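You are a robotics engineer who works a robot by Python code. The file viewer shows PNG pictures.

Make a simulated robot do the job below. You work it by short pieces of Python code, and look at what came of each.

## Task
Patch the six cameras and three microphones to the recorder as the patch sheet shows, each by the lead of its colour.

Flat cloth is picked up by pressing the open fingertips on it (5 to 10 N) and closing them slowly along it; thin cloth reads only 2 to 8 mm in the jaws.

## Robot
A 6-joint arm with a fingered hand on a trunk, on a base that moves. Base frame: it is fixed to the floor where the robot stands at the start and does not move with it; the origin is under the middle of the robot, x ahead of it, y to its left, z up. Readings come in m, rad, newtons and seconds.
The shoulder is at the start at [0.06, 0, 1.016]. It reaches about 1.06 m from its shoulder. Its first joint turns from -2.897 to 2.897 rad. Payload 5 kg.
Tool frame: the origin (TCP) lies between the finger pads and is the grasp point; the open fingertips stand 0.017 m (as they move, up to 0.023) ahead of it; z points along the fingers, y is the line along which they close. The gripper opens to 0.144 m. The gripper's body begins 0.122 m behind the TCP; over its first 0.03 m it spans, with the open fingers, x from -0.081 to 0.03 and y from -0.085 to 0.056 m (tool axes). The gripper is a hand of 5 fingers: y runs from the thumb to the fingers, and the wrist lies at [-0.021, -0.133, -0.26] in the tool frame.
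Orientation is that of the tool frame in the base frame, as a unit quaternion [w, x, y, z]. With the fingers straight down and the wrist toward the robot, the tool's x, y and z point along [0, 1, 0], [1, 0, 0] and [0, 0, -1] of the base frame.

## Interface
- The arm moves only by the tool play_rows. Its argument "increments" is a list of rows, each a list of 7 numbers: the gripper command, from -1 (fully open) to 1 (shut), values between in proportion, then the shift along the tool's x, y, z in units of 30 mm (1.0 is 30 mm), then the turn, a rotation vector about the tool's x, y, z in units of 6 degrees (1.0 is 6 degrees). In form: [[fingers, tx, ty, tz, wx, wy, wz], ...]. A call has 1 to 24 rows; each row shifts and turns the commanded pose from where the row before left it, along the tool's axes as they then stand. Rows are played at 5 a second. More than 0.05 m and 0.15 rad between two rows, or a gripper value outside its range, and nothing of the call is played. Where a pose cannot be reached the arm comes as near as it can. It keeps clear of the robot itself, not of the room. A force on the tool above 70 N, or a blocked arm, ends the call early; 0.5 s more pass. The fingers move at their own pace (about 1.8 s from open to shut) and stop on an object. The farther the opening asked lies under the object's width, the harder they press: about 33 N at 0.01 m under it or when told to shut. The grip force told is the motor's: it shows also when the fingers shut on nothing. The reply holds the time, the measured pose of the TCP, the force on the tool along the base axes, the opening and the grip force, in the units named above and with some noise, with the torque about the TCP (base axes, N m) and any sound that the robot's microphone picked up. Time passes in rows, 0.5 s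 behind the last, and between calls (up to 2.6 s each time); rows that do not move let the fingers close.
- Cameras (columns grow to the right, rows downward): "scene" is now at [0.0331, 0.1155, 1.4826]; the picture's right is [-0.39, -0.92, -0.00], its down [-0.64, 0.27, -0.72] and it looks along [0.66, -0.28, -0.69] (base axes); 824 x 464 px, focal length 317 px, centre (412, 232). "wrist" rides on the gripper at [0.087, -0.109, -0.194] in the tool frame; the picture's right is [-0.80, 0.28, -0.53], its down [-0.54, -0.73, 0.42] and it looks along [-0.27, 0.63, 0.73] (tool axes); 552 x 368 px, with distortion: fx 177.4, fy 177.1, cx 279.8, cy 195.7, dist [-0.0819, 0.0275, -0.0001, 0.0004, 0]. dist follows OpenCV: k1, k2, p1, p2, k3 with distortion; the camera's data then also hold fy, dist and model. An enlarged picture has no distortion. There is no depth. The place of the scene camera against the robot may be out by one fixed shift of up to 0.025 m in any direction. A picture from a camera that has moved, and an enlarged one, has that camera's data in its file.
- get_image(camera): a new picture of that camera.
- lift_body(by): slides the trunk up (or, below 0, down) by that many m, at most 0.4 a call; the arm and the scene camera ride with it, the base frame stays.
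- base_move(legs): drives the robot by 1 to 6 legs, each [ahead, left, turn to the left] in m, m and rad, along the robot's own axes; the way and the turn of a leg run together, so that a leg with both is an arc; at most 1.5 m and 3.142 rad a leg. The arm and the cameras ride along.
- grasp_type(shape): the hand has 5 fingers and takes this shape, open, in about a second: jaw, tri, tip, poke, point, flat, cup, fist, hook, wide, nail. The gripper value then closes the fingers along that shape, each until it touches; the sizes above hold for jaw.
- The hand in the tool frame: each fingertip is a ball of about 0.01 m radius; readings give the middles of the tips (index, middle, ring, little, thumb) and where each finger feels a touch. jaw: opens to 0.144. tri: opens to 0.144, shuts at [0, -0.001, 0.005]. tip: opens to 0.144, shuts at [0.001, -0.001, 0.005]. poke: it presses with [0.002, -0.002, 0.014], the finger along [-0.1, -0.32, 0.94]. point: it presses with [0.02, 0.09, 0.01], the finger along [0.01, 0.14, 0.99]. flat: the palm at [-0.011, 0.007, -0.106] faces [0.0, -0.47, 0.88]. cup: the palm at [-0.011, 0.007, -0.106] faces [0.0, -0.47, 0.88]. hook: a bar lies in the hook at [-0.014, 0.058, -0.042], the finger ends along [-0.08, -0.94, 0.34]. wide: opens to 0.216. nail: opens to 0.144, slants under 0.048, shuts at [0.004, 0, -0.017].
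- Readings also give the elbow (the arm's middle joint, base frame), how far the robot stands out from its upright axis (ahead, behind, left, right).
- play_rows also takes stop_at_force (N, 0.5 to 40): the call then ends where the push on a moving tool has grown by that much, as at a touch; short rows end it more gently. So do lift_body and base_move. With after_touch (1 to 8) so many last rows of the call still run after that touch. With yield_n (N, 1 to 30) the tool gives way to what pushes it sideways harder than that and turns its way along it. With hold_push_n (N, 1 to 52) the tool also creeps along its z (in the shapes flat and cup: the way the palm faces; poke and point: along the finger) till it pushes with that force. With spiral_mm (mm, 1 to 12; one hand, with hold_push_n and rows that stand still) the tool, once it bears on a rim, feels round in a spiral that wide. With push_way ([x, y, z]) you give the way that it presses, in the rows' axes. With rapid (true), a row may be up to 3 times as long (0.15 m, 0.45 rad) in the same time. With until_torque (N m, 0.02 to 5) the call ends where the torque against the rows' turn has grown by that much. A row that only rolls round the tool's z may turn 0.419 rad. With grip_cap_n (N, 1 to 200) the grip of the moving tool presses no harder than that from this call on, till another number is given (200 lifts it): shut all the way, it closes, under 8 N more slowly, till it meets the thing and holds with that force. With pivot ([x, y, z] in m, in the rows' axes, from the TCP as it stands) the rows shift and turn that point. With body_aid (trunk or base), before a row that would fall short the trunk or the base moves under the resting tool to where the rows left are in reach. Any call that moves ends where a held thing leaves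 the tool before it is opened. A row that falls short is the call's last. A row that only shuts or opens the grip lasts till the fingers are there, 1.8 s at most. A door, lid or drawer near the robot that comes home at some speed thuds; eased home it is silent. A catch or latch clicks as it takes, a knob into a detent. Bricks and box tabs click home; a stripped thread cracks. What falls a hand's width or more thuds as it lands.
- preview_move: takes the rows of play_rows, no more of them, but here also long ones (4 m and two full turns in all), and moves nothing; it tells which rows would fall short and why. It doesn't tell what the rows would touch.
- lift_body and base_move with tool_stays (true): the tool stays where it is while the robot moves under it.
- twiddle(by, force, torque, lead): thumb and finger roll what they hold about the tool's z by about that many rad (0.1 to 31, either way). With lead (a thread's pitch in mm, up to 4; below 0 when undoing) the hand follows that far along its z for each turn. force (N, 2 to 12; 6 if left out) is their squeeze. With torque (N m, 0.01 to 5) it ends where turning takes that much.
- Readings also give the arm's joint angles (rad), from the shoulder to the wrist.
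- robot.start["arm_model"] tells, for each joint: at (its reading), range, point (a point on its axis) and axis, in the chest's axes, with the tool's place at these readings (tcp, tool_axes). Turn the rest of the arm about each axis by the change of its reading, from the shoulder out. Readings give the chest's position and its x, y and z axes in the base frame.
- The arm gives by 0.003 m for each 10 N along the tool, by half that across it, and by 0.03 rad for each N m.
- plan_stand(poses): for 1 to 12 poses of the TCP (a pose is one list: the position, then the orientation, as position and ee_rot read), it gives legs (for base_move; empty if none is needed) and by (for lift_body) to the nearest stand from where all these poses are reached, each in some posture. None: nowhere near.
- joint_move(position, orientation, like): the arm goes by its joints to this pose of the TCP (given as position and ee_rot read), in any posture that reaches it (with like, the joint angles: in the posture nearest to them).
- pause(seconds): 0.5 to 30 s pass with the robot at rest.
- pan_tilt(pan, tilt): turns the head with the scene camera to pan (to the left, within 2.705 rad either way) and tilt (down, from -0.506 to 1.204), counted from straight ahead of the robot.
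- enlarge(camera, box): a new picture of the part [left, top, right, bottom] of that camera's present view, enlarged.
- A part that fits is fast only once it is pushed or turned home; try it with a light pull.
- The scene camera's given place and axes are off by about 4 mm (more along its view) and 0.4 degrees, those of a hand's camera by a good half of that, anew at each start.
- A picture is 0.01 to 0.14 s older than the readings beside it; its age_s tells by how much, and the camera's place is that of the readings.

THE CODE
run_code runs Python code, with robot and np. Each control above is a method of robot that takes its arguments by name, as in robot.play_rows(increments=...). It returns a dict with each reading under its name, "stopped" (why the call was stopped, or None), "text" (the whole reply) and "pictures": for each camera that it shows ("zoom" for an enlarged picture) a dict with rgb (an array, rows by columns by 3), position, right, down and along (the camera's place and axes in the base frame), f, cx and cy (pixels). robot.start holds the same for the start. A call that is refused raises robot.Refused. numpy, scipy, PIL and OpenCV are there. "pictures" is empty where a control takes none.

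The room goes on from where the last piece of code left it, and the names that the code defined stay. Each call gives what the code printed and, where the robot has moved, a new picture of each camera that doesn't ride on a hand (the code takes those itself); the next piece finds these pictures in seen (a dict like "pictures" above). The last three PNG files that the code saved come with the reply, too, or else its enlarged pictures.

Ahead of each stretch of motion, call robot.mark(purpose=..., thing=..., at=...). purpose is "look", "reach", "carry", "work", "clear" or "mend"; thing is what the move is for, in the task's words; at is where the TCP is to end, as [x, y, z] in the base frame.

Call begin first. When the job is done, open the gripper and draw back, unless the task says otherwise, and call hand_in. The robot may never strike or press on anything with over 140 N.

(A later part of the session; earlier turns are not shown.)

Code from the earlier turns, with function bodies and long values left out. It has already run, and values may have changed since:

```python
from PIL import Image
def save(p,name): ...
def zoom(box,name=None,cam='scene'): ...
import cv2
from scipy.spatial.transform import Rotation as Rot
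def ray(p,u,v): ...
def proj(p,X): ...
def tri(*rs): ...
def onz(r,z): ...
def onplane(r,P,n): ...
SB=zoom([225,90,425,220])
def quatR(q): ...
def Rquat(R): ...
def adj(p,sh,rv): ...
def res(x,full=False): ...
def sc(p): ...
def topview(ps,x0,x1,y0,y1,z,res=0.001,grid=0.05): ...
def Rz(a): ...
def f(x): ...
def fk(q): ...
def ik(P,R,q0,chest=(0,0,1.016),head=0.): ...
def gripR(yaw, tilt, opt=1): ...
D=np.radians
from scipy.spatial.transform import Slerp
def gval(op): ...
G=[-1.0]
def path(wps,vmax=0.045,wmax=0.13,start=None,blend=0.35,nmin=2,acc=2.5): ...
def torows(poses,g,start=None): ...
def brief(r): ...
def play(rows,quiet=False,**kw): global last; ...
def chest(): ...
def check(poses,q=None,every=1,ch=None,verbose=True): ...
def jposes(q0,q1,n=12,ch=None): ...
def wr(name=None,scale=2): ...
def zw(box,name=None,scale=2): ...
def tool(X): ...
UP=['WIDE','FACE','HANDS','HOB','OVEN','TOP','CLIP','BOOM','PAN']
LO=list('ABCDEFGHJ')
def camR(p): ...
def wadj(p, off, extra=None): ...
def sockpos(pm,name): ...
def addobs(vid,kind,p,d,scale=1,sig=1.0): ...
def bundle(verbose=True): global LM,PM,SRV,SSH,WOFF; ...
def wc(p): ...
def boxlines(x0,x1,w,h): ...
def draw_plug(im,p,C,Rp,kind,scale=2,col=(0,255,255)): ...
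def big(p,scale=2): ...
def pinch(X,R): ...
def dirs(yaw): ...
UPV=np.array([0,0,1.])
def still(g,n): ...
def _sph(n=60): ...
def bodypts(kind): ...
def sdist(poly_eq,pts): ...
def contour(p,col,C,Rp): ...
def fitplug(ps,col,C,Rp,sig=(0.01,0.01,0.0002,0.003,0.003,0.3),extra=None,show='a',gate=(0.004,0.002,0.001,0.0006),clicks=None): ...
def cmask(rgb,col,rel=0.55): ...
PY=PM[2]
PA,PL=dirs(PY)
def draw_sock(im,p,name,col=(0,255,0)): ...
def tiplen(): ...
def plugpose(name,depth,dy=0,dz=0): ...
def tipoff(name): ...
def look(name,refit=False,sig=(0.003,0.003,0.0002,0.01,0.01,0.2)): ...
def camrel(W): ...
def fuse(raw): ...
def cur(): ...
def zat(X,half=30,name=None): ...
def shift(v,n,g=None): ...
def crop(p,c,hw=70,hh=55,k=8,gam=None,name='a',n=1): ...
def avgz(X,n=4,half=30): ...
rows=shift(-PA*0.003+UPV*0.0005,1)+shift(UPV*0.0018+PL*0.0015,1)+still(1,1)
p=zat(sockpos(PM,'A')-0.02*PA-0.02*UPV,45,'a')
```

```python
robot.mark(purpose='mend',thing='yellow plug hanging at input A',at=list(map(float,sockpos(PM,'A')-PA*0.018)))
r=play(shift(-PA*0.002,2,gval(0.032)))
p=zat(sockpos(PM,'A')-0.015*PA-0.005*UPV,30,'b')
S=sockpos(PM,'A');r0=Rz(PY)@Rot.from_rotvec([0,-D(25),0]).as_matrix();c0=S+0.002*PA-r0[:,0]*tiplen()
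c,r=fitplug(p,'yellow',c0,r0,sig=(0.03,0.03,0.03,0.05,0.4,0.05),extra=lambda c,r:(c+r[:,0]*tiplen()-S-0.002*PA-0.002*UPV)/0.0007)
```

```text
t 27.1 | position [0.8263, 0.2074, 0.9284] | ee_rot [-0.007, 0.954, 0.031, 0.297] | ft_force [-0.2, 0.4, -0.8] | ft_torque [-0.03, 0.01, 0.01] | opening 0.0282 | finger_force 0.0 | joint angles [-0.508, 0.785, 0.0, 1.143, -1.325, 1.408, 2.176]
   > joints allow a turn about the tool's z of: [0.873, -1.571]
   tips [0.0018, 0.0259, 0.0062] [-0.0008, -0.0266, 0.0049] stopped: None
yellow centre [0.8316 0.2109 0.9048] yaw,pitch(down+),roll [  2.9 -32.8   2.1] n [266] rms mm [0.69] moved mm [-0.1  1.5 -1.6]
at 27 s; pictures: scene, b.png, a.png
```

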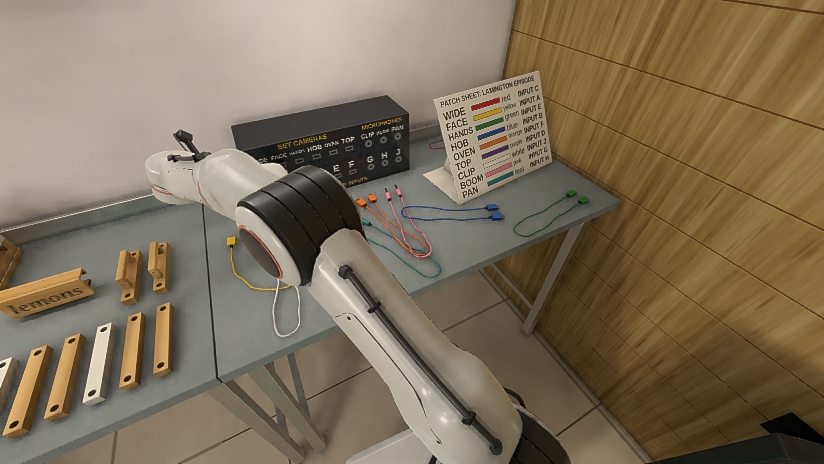

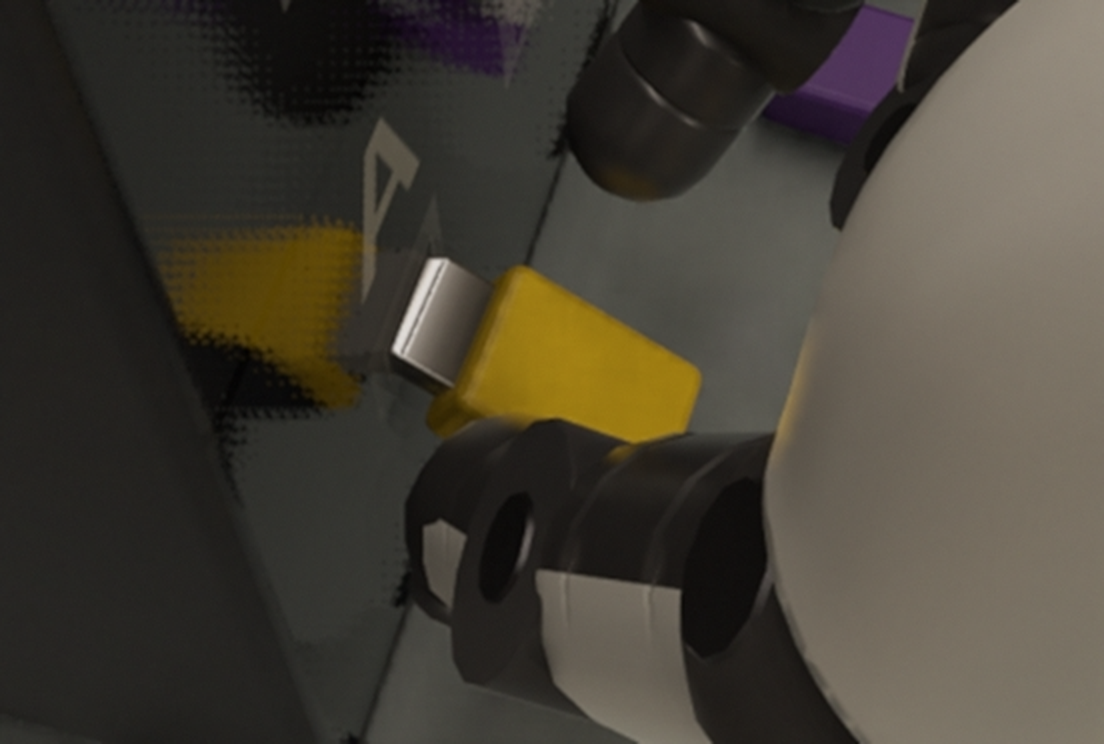

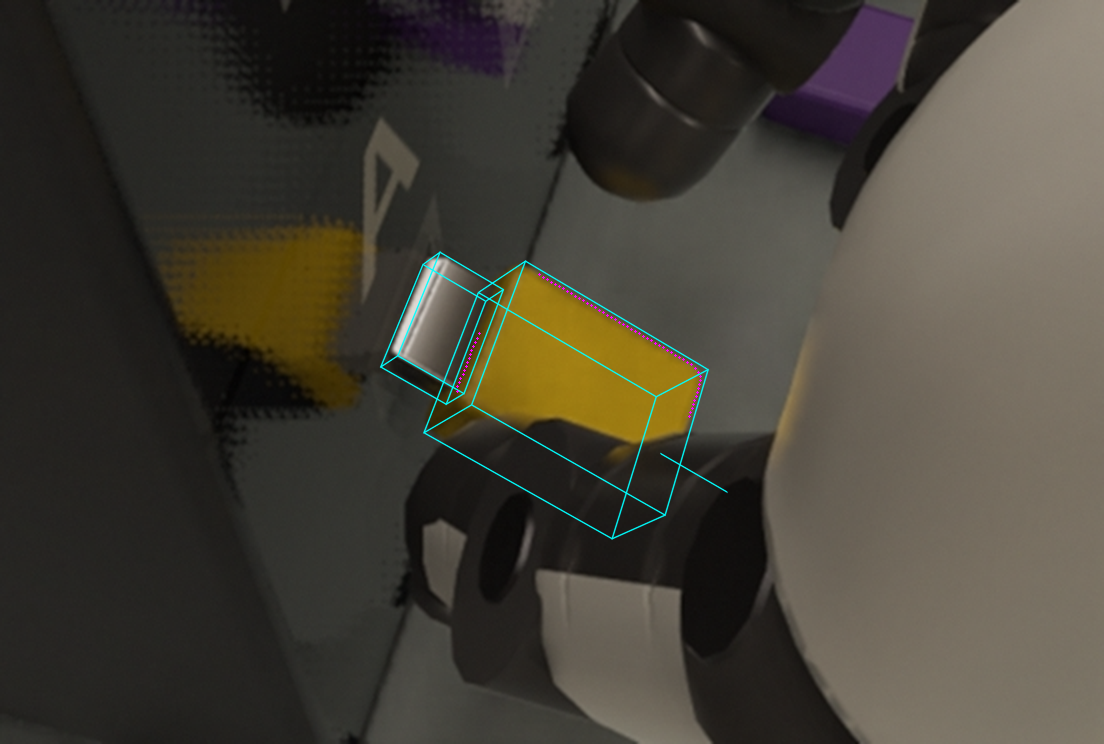

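```python
TZ=0.860
c,r=fitplug(p,'yellow',c0,r0,sig=(0.03,0.03,0.03,0.05,0.4,0.05),extra=lambda c,r:(c+r[:,0]*tiplen()-S-0.002*PA)/0.0007,show=None)
PC=np.array([0.0008,-0.001,0.0050])
Rg=gripR(PY,D(56));Xg=c-r[:,0]*0.001-r[:,2]*0.0005
ps=path([pinch(Xg,Rg)],vmax=0.008,wmax=0.09);check(ps,every=3)
r_=play(torows(ps,gval(0.032)))
p=zat(c,30,'b');P,R=cur();print('pinch',P+R@PC,'goal',Xg)
c,r=fitplug(p,'yellow',c,r,sig=(0.03,0.03,0.03,0.05,0.4,0.05),extra=lambda c,r:(c+r[:,0]*tiplen()-S-0.002*PA)/0.0007)
print('plug in tool',R.T@(c-P))
```

```text
yellow centre [0.8316 0.209  0.9005] yaw,pitch(down+),roll [  7.2 -38.9   0.4] n [281] rms mm [0.22] moved mm [-2.1 -0.5 -5.4]
0 [0.826 0.208 0.926] [-0.51  0.77  0.    1.19 -1.34  1.37  2.25] e0.0000 dj0.07 elb [0.3  0.14 1.24] wr [0.65 0.33 1.12]
3 [0.826 0.208 0.909] [-0.53  0.73  0.    1.42 -1.58  1.2   2.75] e0.0000 dj0.18 elb [0.29 0.14 1.25] wr [0.6  0.32 1.06]
5 [0.827 0.208 0.902] [-0.54  0.74  0.    1.49 -1.72  1.18  2.95] e0.0000 dj0.07 elb [0.29 0.14 1.25] wr [0.59 0.32 1.03]
t 28.8 | position [0.8269, 0.2066, 0.9017] | ee_rot [-0.02, 0.881, 0.037, 0.472] | ft_force [0.2, 0.6, -0.2] | ft_torque [0.01, -0.02, 0.01] | opening 0.0284 | finger_force 0.0 | joint angles [-0.545, 0.742, 0.0, 1.492, -1.721, 1.187, 2.96]
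   > joints allow a turn about the tool's z of: [0.873, -1.047]
   tips [0.0018, 0.0259, 0.0062] [-0.0008, -0.0266, 0.0049] stopped: None
pinch [0.8316 0.2084 0.8993] goal [0.8311 0.2089 0.8995]
yellow centre [0.8321 0.2106 0.9058] yaw,pitch(down+),roll [  0.6 -29.2   1.4] n [508] rms mm [0.08] moved mm [3.9 1.6 3.7]
plug in tool [ 0.0066 -0.0031  0.002 ]
at 29 s; pictures: scene, b.png, a.png
```

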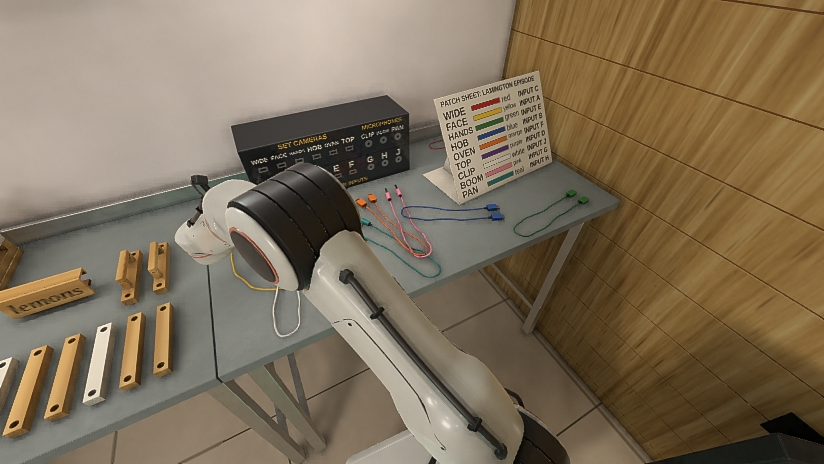

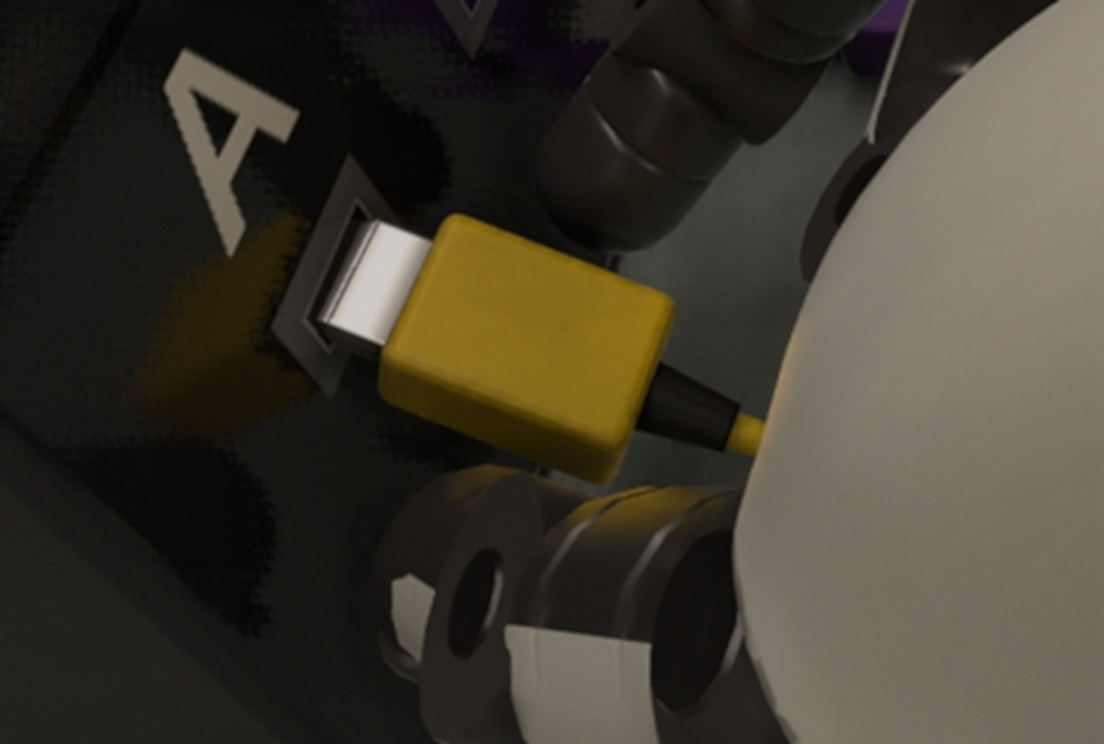

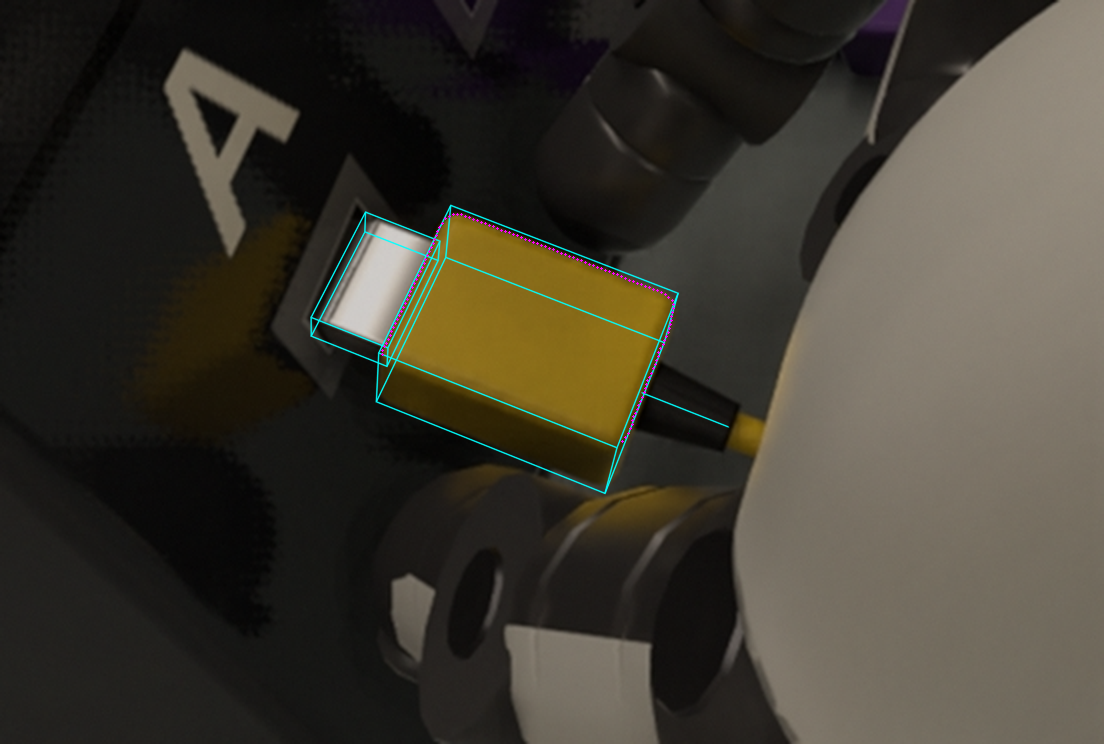

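```python
PIC={'hang2':p}
Xg=c-r[:,0]*0.0015-r[:,2]*0.001
ps=path([pinch(Xg,gripR(PY,D(55.5)))],vmax=0.005)
r_=play(torows(ps,G[0])+still(1,3),grip_cap_n=12)
p=zat(c,30,'b');P,R=cur();print('pinch',P+R@PC,'goal',Xg)
def pinchcon(y=-0.001,s=0.0005):
    P,R=cur();return lambda c,r:np.array([((R.T@(c-P))[1]-y)/s])
c,r=fitplug(p,'yellow',c,r,sig=(0.03,0.03,0.002,0.05,0.1,0.1),extra=pinchcon())
print('plug in tool',R.T@(c-P),'pinch in plug',r.T@(P+R@PC-c))
```

```text
t 31.3 | position [0.8266, 0.2097, 0.905] | ee_rot [-0.021, 0.884, 0.036, 0.465] | ft_force [-1.3, -0.9, -0.1] | ft_torque [-0.02, 0.01, 0.01] | opening 0.0142 | finger_force 12.1 | joint angles [-0.546, 0.735, 0.0, 1.48, -1.696, 1.189, 2.927]
   > mean force: [-0.23, -0.42, 0.01]
   > touch: [[0.0017, 0.0099, 0.0052], -, -, -, [-0.0002, -0.0094, 0.0042]]
   > joints allow a turn about the tool's z of: [1.047, -1.222]
   tips [0.0018, 0.0172, 0.0054] [-0.0002, -0.0197, 0.0034] stopped: None
pinch [0.8309 0.2108 0.9027] goal [0.8312 0.2106 0.9042]
yellow centre [0.8304 0.2112 0.9054] yaw,pitch(down+),roll [  1.3 -27.5  -1.5] n [470] rms mm [0.1] moved mm [-1.6  0.6  0.5]
plug in tool [ 0.0028 -0.0014  0.003 ] pinch in plug [-0.0009 -0.0003 -0.0027]
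at 31 s; pictures: scene, b.png, a.png
```

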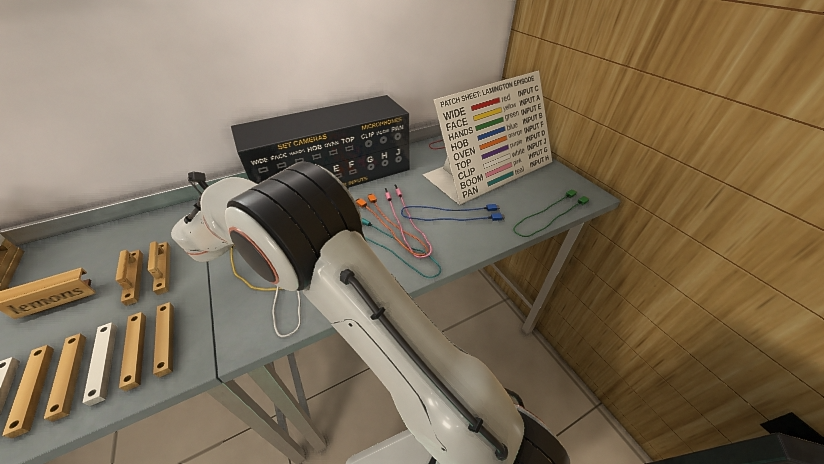

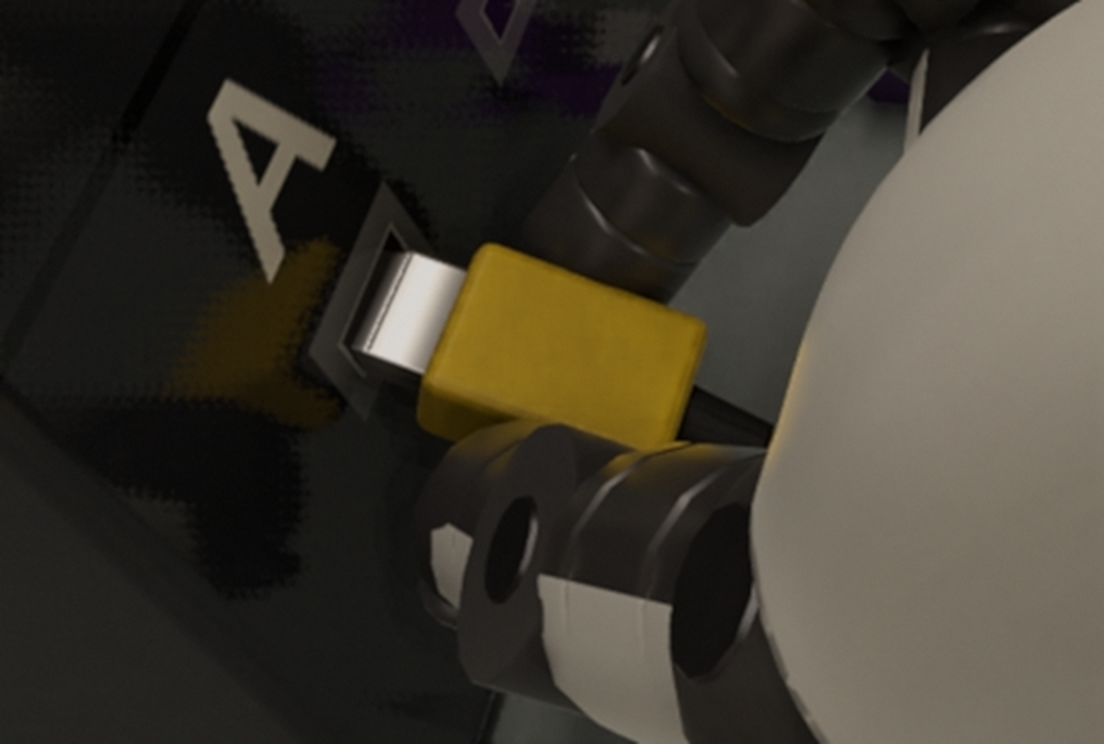

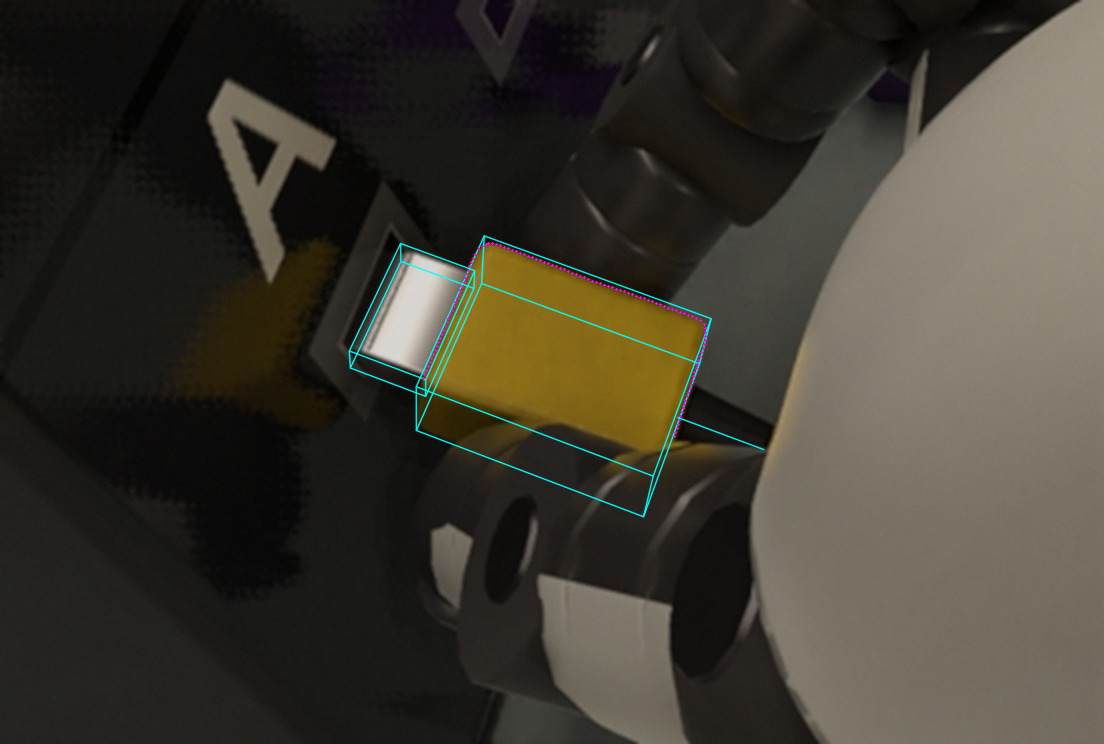

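```python
pcn=pinchcon(-0.001,0.0007)
c,r=fitplug(p,'yellow',c,r,sig=(0.03,0.03,0.01,0.05,0.2,0.2),extra=lambda c,r:np.r_[pcn(c,r),(c+r[:,0]*tiplen()-S-0.001*PA)/[0.002,0.001,0.0007],(r[:,0]@R[:,1])/0.01,r[2,1]/0.01],show=None)
HC,HR=R.T@(c-P),R.T@r;print(HC,tipoff('A'))
robot.mark(purpose='work',thing='push yellow plug into input A',at=list(map(float,plugpose('A',0.009)[0])))
tip0=c+r[:,0]*tiplen();tip1=S-0.0005*PA;Pe,Re=plugpose('A',-0.0005);sl=Slerp([0,1],Rot.from_matrix([R,Re]));ht=HC+HR[:,0]*tiplen()
ps=[]
for u in (0.08,0.22,0.4,0.6,0.78,0.92,1.0):
    Ru=sl(u).as_matrix();ps.append((tip0+(tip1-tip0)*min(1,u*3)-Ru@ht,Ru))
r_=play(torows(ps,1)+still(1,1),grip_cap_n=20);print(tipoff('A'))
p=avgz(sockpos(PM,'A'),3,half=20);im,o=crop(p,proj(p,sockpos(PM,'A')),110,90,5,name='c');look('A')
```

```text
yellow centre [0.8301 0.2114 0.9058] yaw,pitch(down+),roll [  2.4 -28.1  -0.1] n [471] rms mm [0.12] moved mm [-0.1  0.2  0.4]
[ 0.003  -0.0017  0.0026] [0.6084 1.2442 0.6341]
t 33.2 | position [0.8221, 0.2061, 0.9166] | ee_rot [-0.025, 0.97, 0.059, 0.235] | ft_force [-0.5, -0.4, 0.4] | ft_torque [0.0, -0.02, 0.01] | opening 0.0139 | finger_force 20.0 | joint angles [-0.478, 0.803, 0.0, 1.082, -1.216, 1.422, 1.969]
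   > touch: [[0.0011, 0.0105, 0.0057], -, -, -, [0.0016, -0.0104, 0.0032]]
   > joints allow a turn about the tool's z of: [0.524, -1.396]
   tips [0.0018, 0.0172, 0.0054] [0.0008, -0.0171, 0.0044] stopped: None
[-1.364  -0.5478 -0.1044]
tip-socket mm [-1.3202 -0.031   0.3064]
at 33 s; pictures: scene, c.png, b.png, a.png
```

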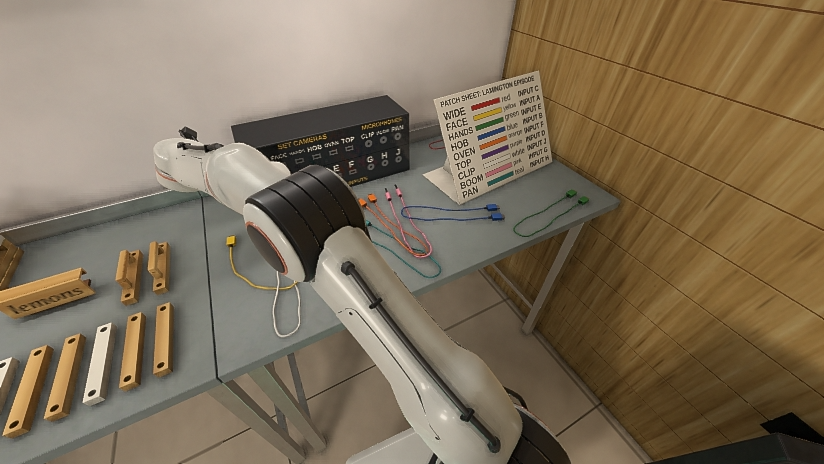

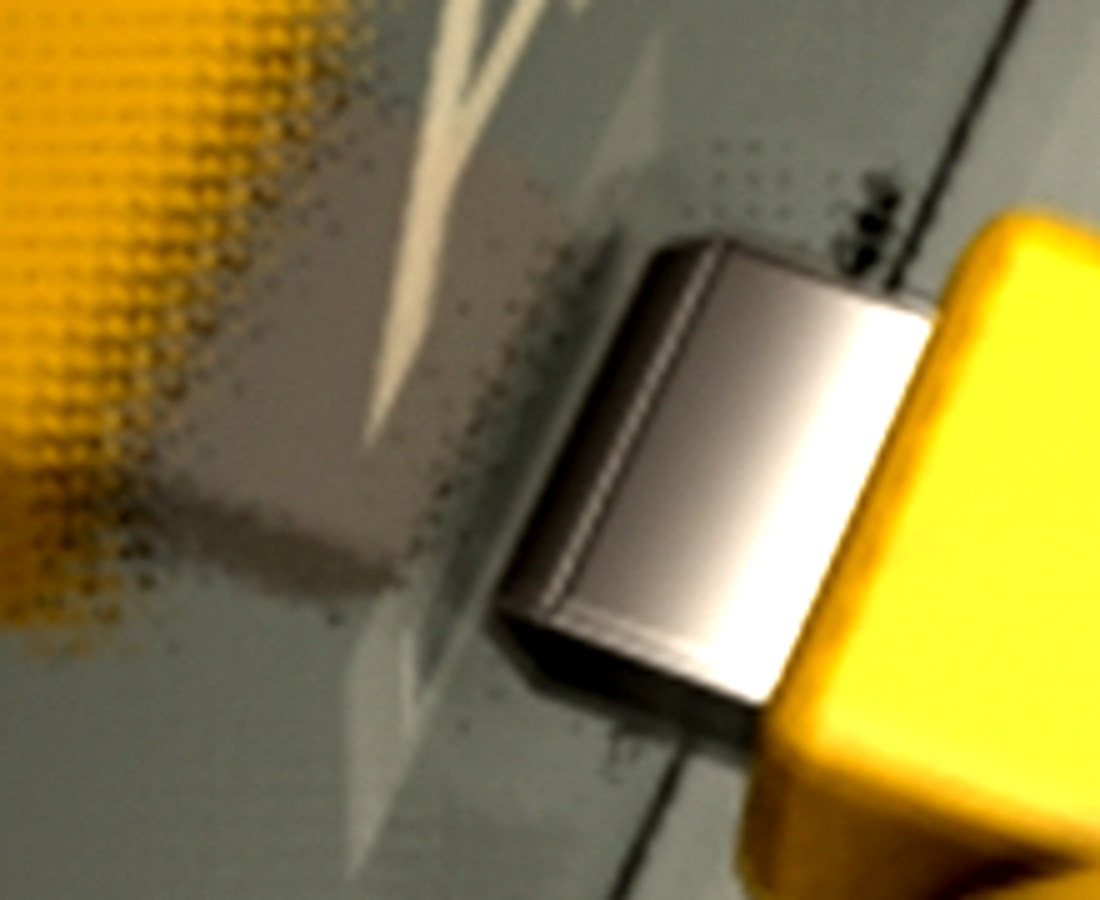

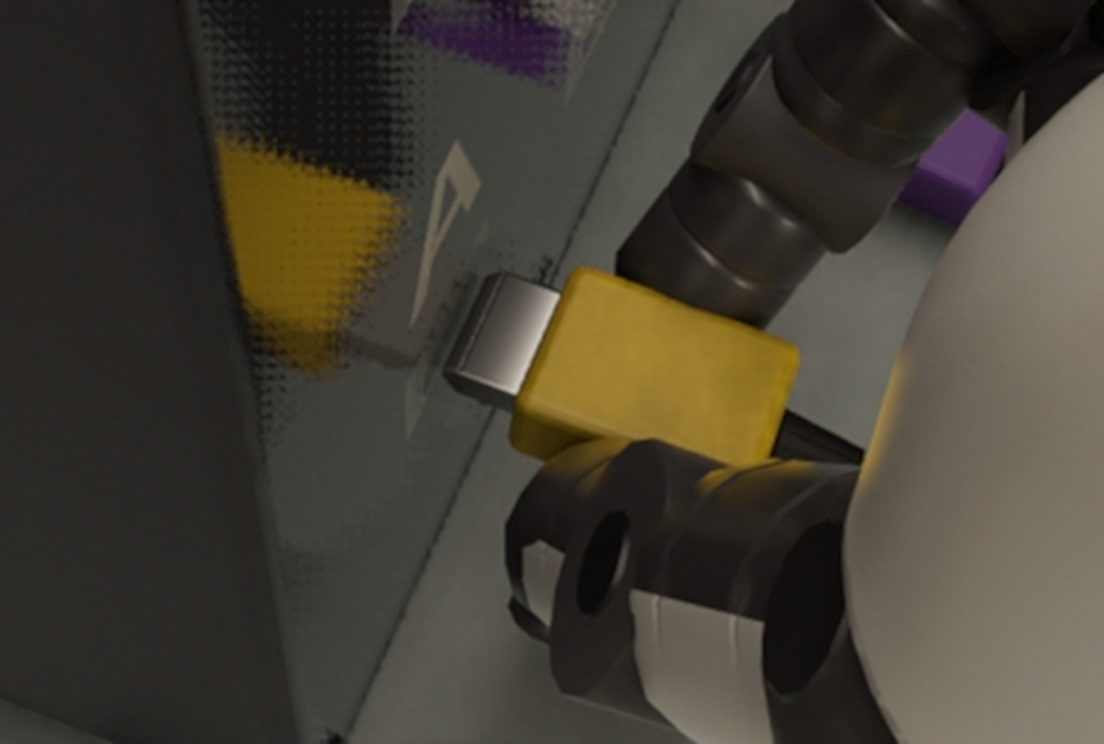

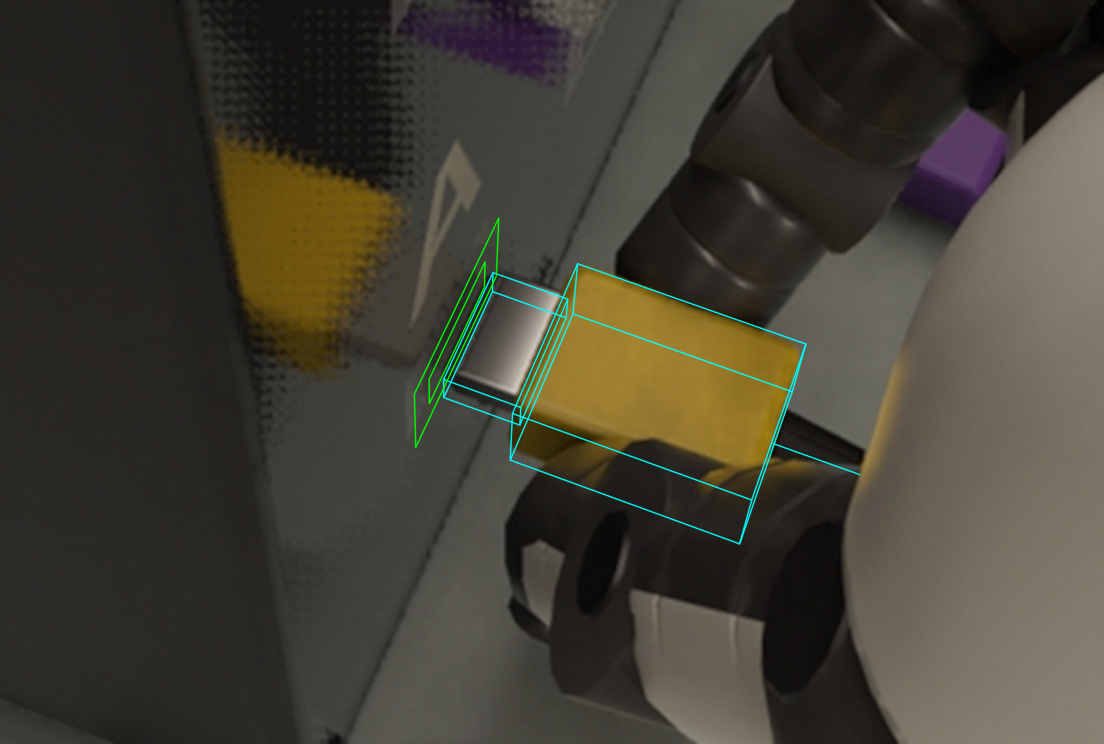

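```python
r_=play(shift(PL*0.0008,1)+shift(PA*0.016,11),stop_at_force=10,grip_cap_n=25);print(tipoff('A'))
p=avgz(sockpos(PM,'A'),3,half=20);im,o=crop(p,proj(p,sockpos(PM,'A')),110,90,5,name='c');p=zat(sockpos(PM,'A')-0.01*PA,30,'b')
```

```text
t 35.4 | position [0.8248, 0.2098, 0.9161] | ee_rot [-0.027, 0.97, 0.06, 0.234] | ft_force [-8.8, 0.8, -0.3] | ft_torque [0.02, 0.01, 0.15] | opening 0.0118 | finger_force 24.9 | joint angles [-0.478, 0.817, 0.0, 1.061, -1.215, 1.429, 1.955]
   > touch: [[0.0015, 0.0095, 0.006], -, -, -, [0.0028, -0.0114, 0.0041]]
   > joints allow a turn about the tool's z of: [0.524, -1.396]
   > stopped in row 7: the force on the tool changed by as much as was asked; the commanded pose now lies on the row's line, as far along as the tool got
   tips [0.0016, 0.0163, 0.0059] [0.0023, -0.0179, 0.0043] stopped: stopped in row 7: the force on the tool changed by as much as was asked; the commanded pose now lies on the row's line, as far along as the tool got
[ 1.6357  2.9871 -0.6456]
at 35 s; pictures: scene, c.png, b.png
```

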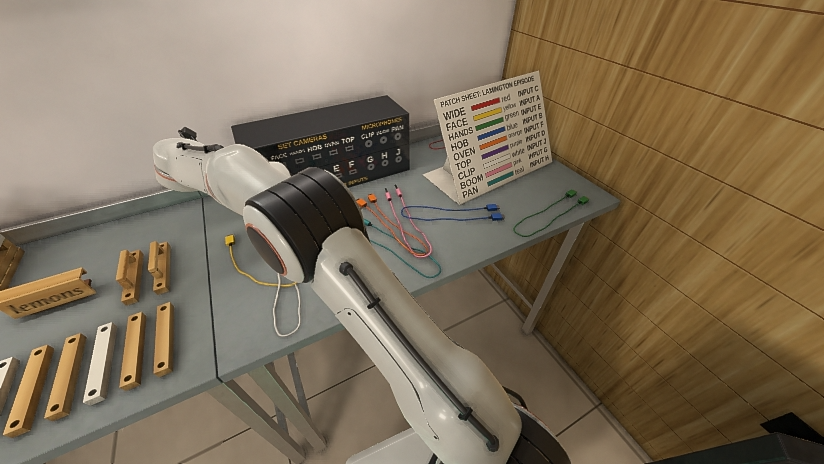

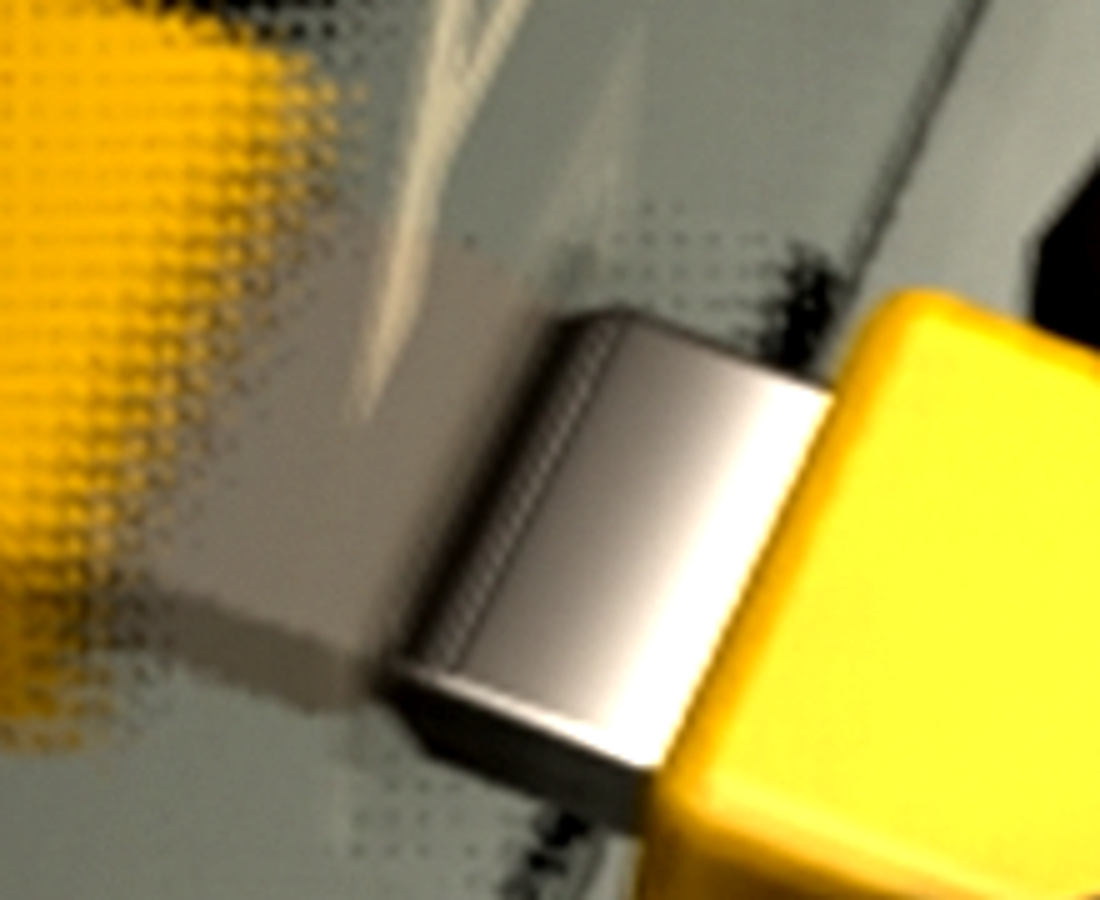

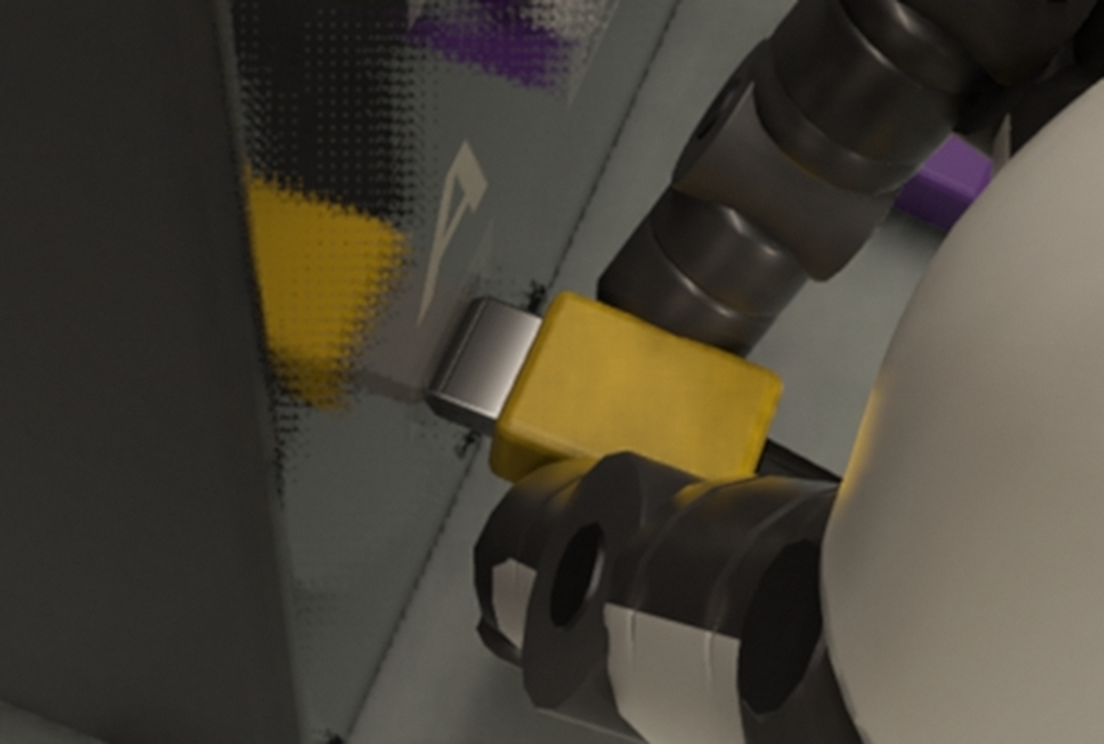

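```python
r_=play(shift(-PA*0.003,1)+shift(-PL*0.0024,1)+still(1,1));print(tipoff('A'))
P,R=cur();way=[float(x) for x in R.T@PA]
r_=play(still(1,6),hold_push_n=14,spiral_mm=4,push_way=way);print(tipoff('A'))
p=zat(sockpos(PM,'A')-0.01*PA,30,'b')
```

```text
t 36.3 | position [0.8242, 0.2074, 0.9173] | ee_rot [-0.027, 0.97, 0.062, 0.235] | ft_force [-0.5, 6.6, -0.6] | ft_torque [0.01, 0.01, 0.11] | opening 0.0118 | finger_force 24.9 | joint angles [-0.476, 0.806, 0.0, 1.077, -1.213, 1.419, 1.963]
   > touch: [[0.0017, 0.009, 0.006], -, -, -, [0.0029, -0.0108, 0.0048]]
   > joints allow a turn about the tool's z of: [0.524, -1.396]
   tips [0.0016, 0.0163, 0.0059] [0.0041, -0.0194, 0.0044] stopped: None
[0.826  0.7466 0.6039]
t 46.9 | position [0.838, 0.2067, 0.9204] | ee_rot [-0.012, 0.977, -0.013, 0.213] | ft_force [-8.3, -0.7, 1.1] | ft_torque [0.04, 0.03, 0.0] | opening 0.0125 | finger_force 24.9 | joint angles [-0.473, 1.016, 0.0, 0.689, -1.276, 1.749, 1.775]
   > mean force: [-7.22, 0.1, 0.3]
   > touch: [[-0.0004, 0.0094, 0.0049], -, -, -, [-0.006, -0.0104, 0.003]]
   > joints allow a turn about the tool's z of: [0.175, -1.745]
   > the tool went since the first touch: [0.0132, -0.0007, 0.003]
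   > stopped in row 6: it sank and bears again, or is held from two sides; the commanded pose is now the measured one
   tips [0.0016, 0.0163, 0.0059] [-0.0079, -0.017, 0.0032] stopped: stopped in row 6: it sank and bears again, or is held from two sides; the commanded pose is now the measured one
[14.4617 -5.1171  2.4531]
at 47 s; pictures: scene, b.png
```

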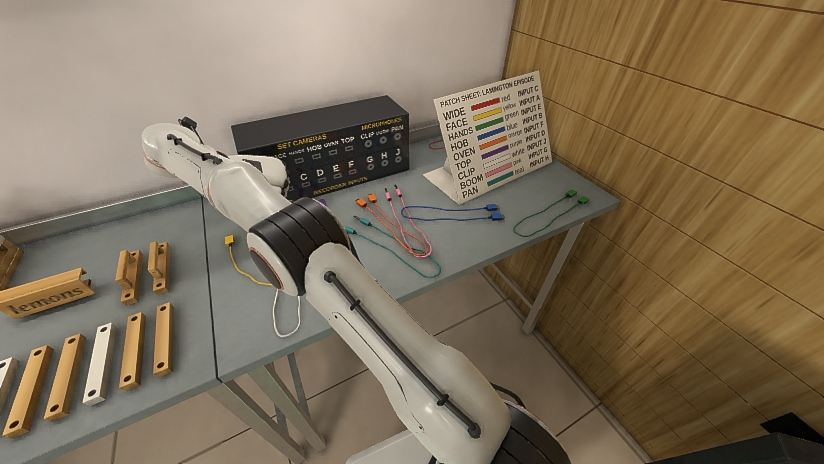

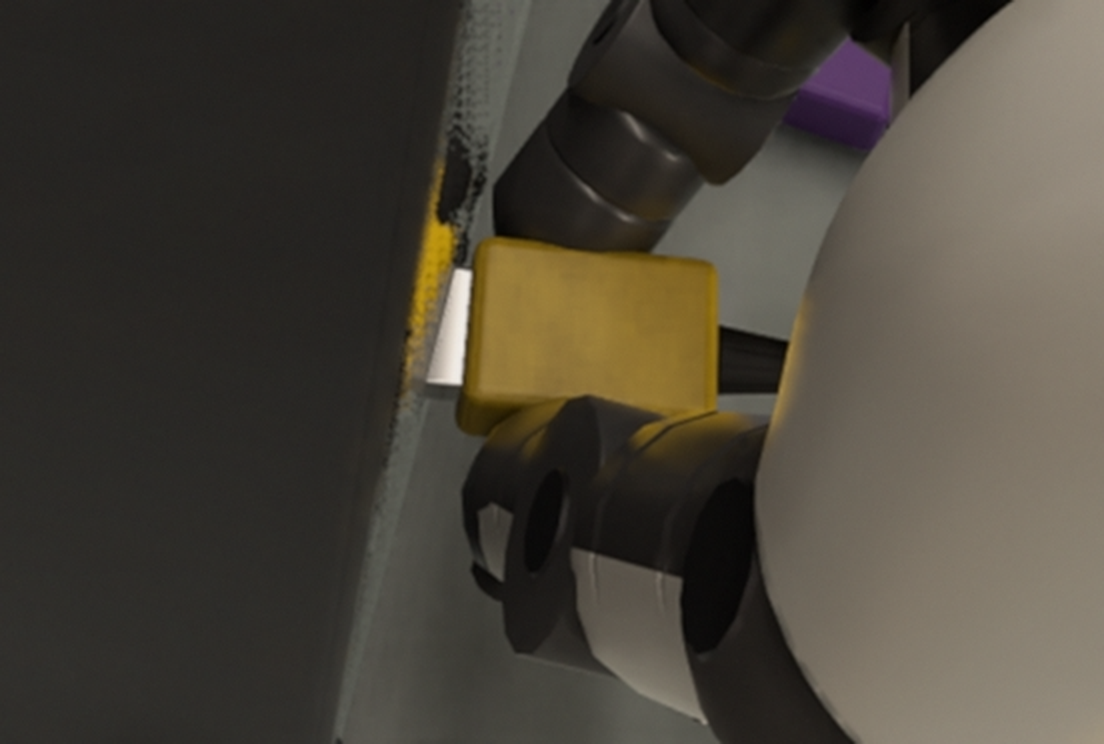

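```python
robot.mark(purpose='mend',thing='yellow plug askew in input A',at=list(map(float,sockpos(PM,'A')-PA*0.02)))
r_=play(shift(-PA*0.003,1)+still(gval(0.028),2))
Rg=gripR(PY,D(42));Xg=S-0.019*PA
ps=path([pinch(Xg,Rg)],vmax=0.008,wmax=0.09)
r_=play(torows(ps,G[0])+still(G[0],1))
p=zat(S-0.012*PA,30,'b');PIC['A_part']=p
c,r=fitplug(p,'yellow',S-PA*0.017,Rz(PY),sig=(0.03,0.03,0.03,0.03,0.1,0.1),extra=lambda c,r:(np.array([PL,UPV])@(c+r[:,0]*(tiplen()-0.003)-S))/0.0004)
print(np.array([PA,PL,UPV])@(c+r[:,0]*tiplen()-S)*1000)
```

```text
t 48.8 | position [0.8367, 0.2071, 0.9203] | ee_rot [-0.012, 0.977, -0.012, 0.214] | ft_force [-0.4, -0.5, 0.5] | ft_torque [0.01, 0.0, 0.04] | opening 0.0303 | finger_force 0.1 | joint angles [-0.475, 1.0, 0.0, 0.717, -1.274, 1.735, 1.791]
   > mean force: [-0.15, -0.2, 0.27]
   > joints allow a turn about the tool's z of: [0.175, -1.745]
   tips [0.0006, 0.0243, 0.0049] [-0.0011, -0.0254, 0.0042] stopped: None
t 50.4 | position [0.8271, 0.2081, 0.9187] | ee_rot [-0.017, 0.933, 0.042, 0.356] | ft_force [0.6, -0.3, -0.5] | ft_torque [0.02, -0.02, 0.0] | opening 0.0302 | finger_force 0.1 | joint angles [-0.518, 0.737, 0.0, 1.309, -1.419, 1.255, 2.45]
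   > joints allow a turn about the tool's z of: [1.745, -1.396]
   tips [0.0006, 0.0243, 0.0049] [-0.0011, -0.0254, 0.0042] stopped: None
yellow centre [0.8362 0.208  0.9163] yaw,pitch(down+),roll [11.2  0.8 -1.4] n [511] rms mm [0.16] moved mm [ 3.7 -1.8  0.6]
[8.9343 0.651  0.2711]
at 50 s; pictures: scene, b.png, a.png
```

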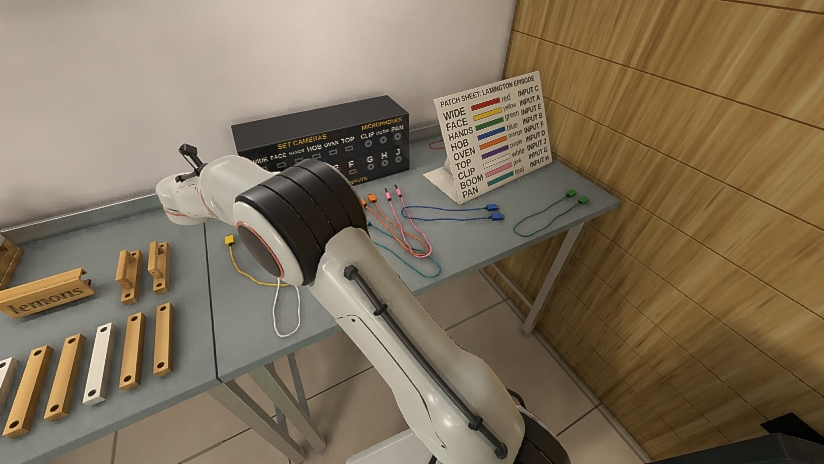

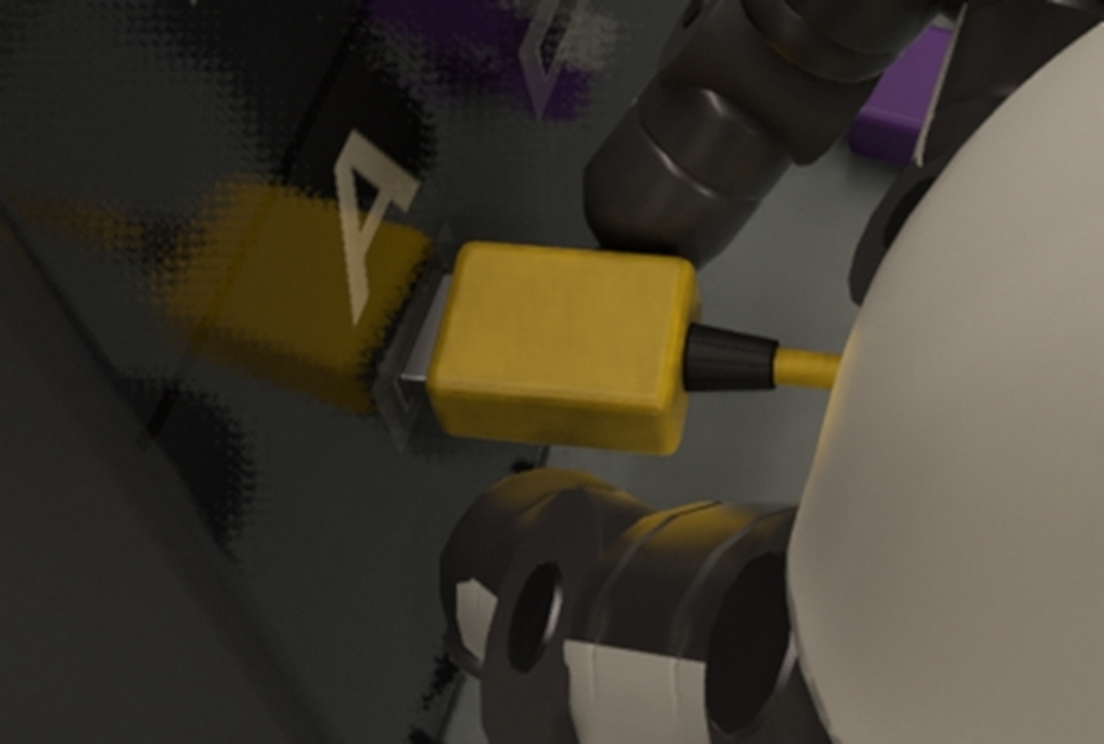

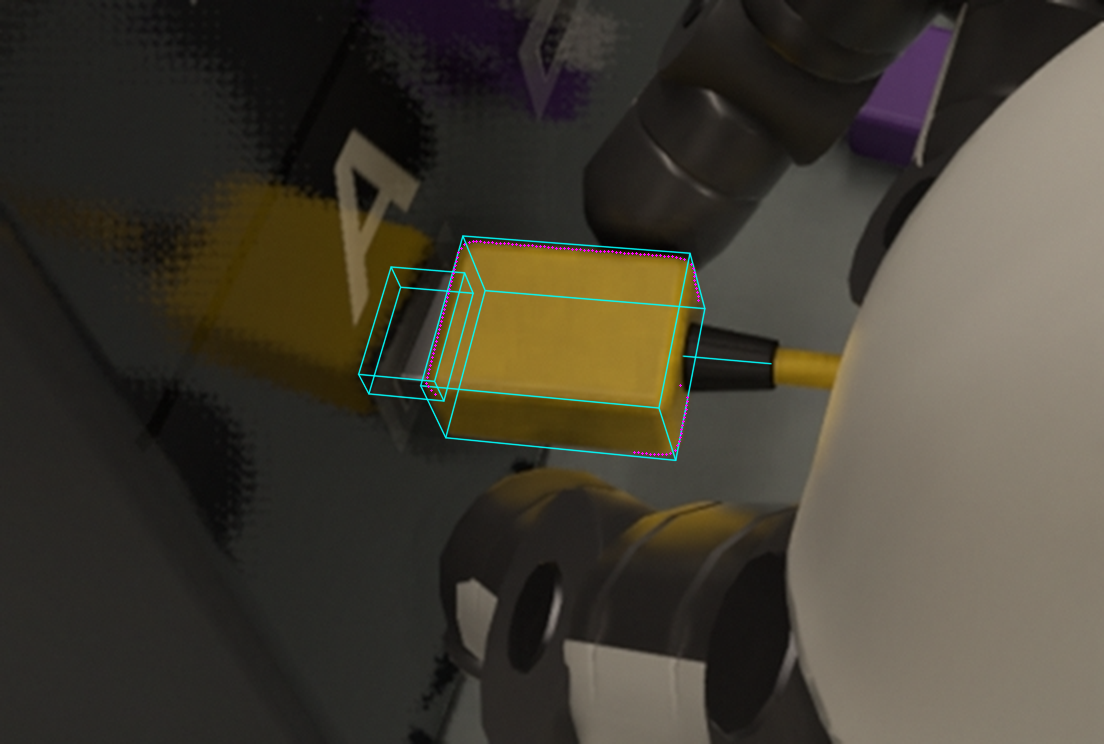

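```python
im=big(p);draw_sock(im,p,'A');draw_sock(im,p,'B');Image.fromarray(im).save('a.png')
q=zoom([225,90,425,220]);
Image.fromarray(np.concatenate([q['rgb'],SB['rgb']],0)).save('b.png')
print(q['position']-SB['position'],q['along']-SB['along'])
def panel_overlay(q,scale=1,name='c'):
    im=big(q,scale)
    for n in UP+LO:
        u=proj(q,sockpos(PM,n))*scale;cv2.drawMarker(im,(int(u[0]),int(u[1])),(0,255,0),cv2.MARKER_CROSS,9,1)
    Image.fromarray(im).save(name+'.png')
panel_overlay(zat(sockpos(PM,'D')+0.04*UPV,70),2)
```

```text
[ 0.0021  0.0027 -0.0003] [-0.001  -0.0013 -0.0004]
at 50 s; pictures: a.png, b.png, c.png
```

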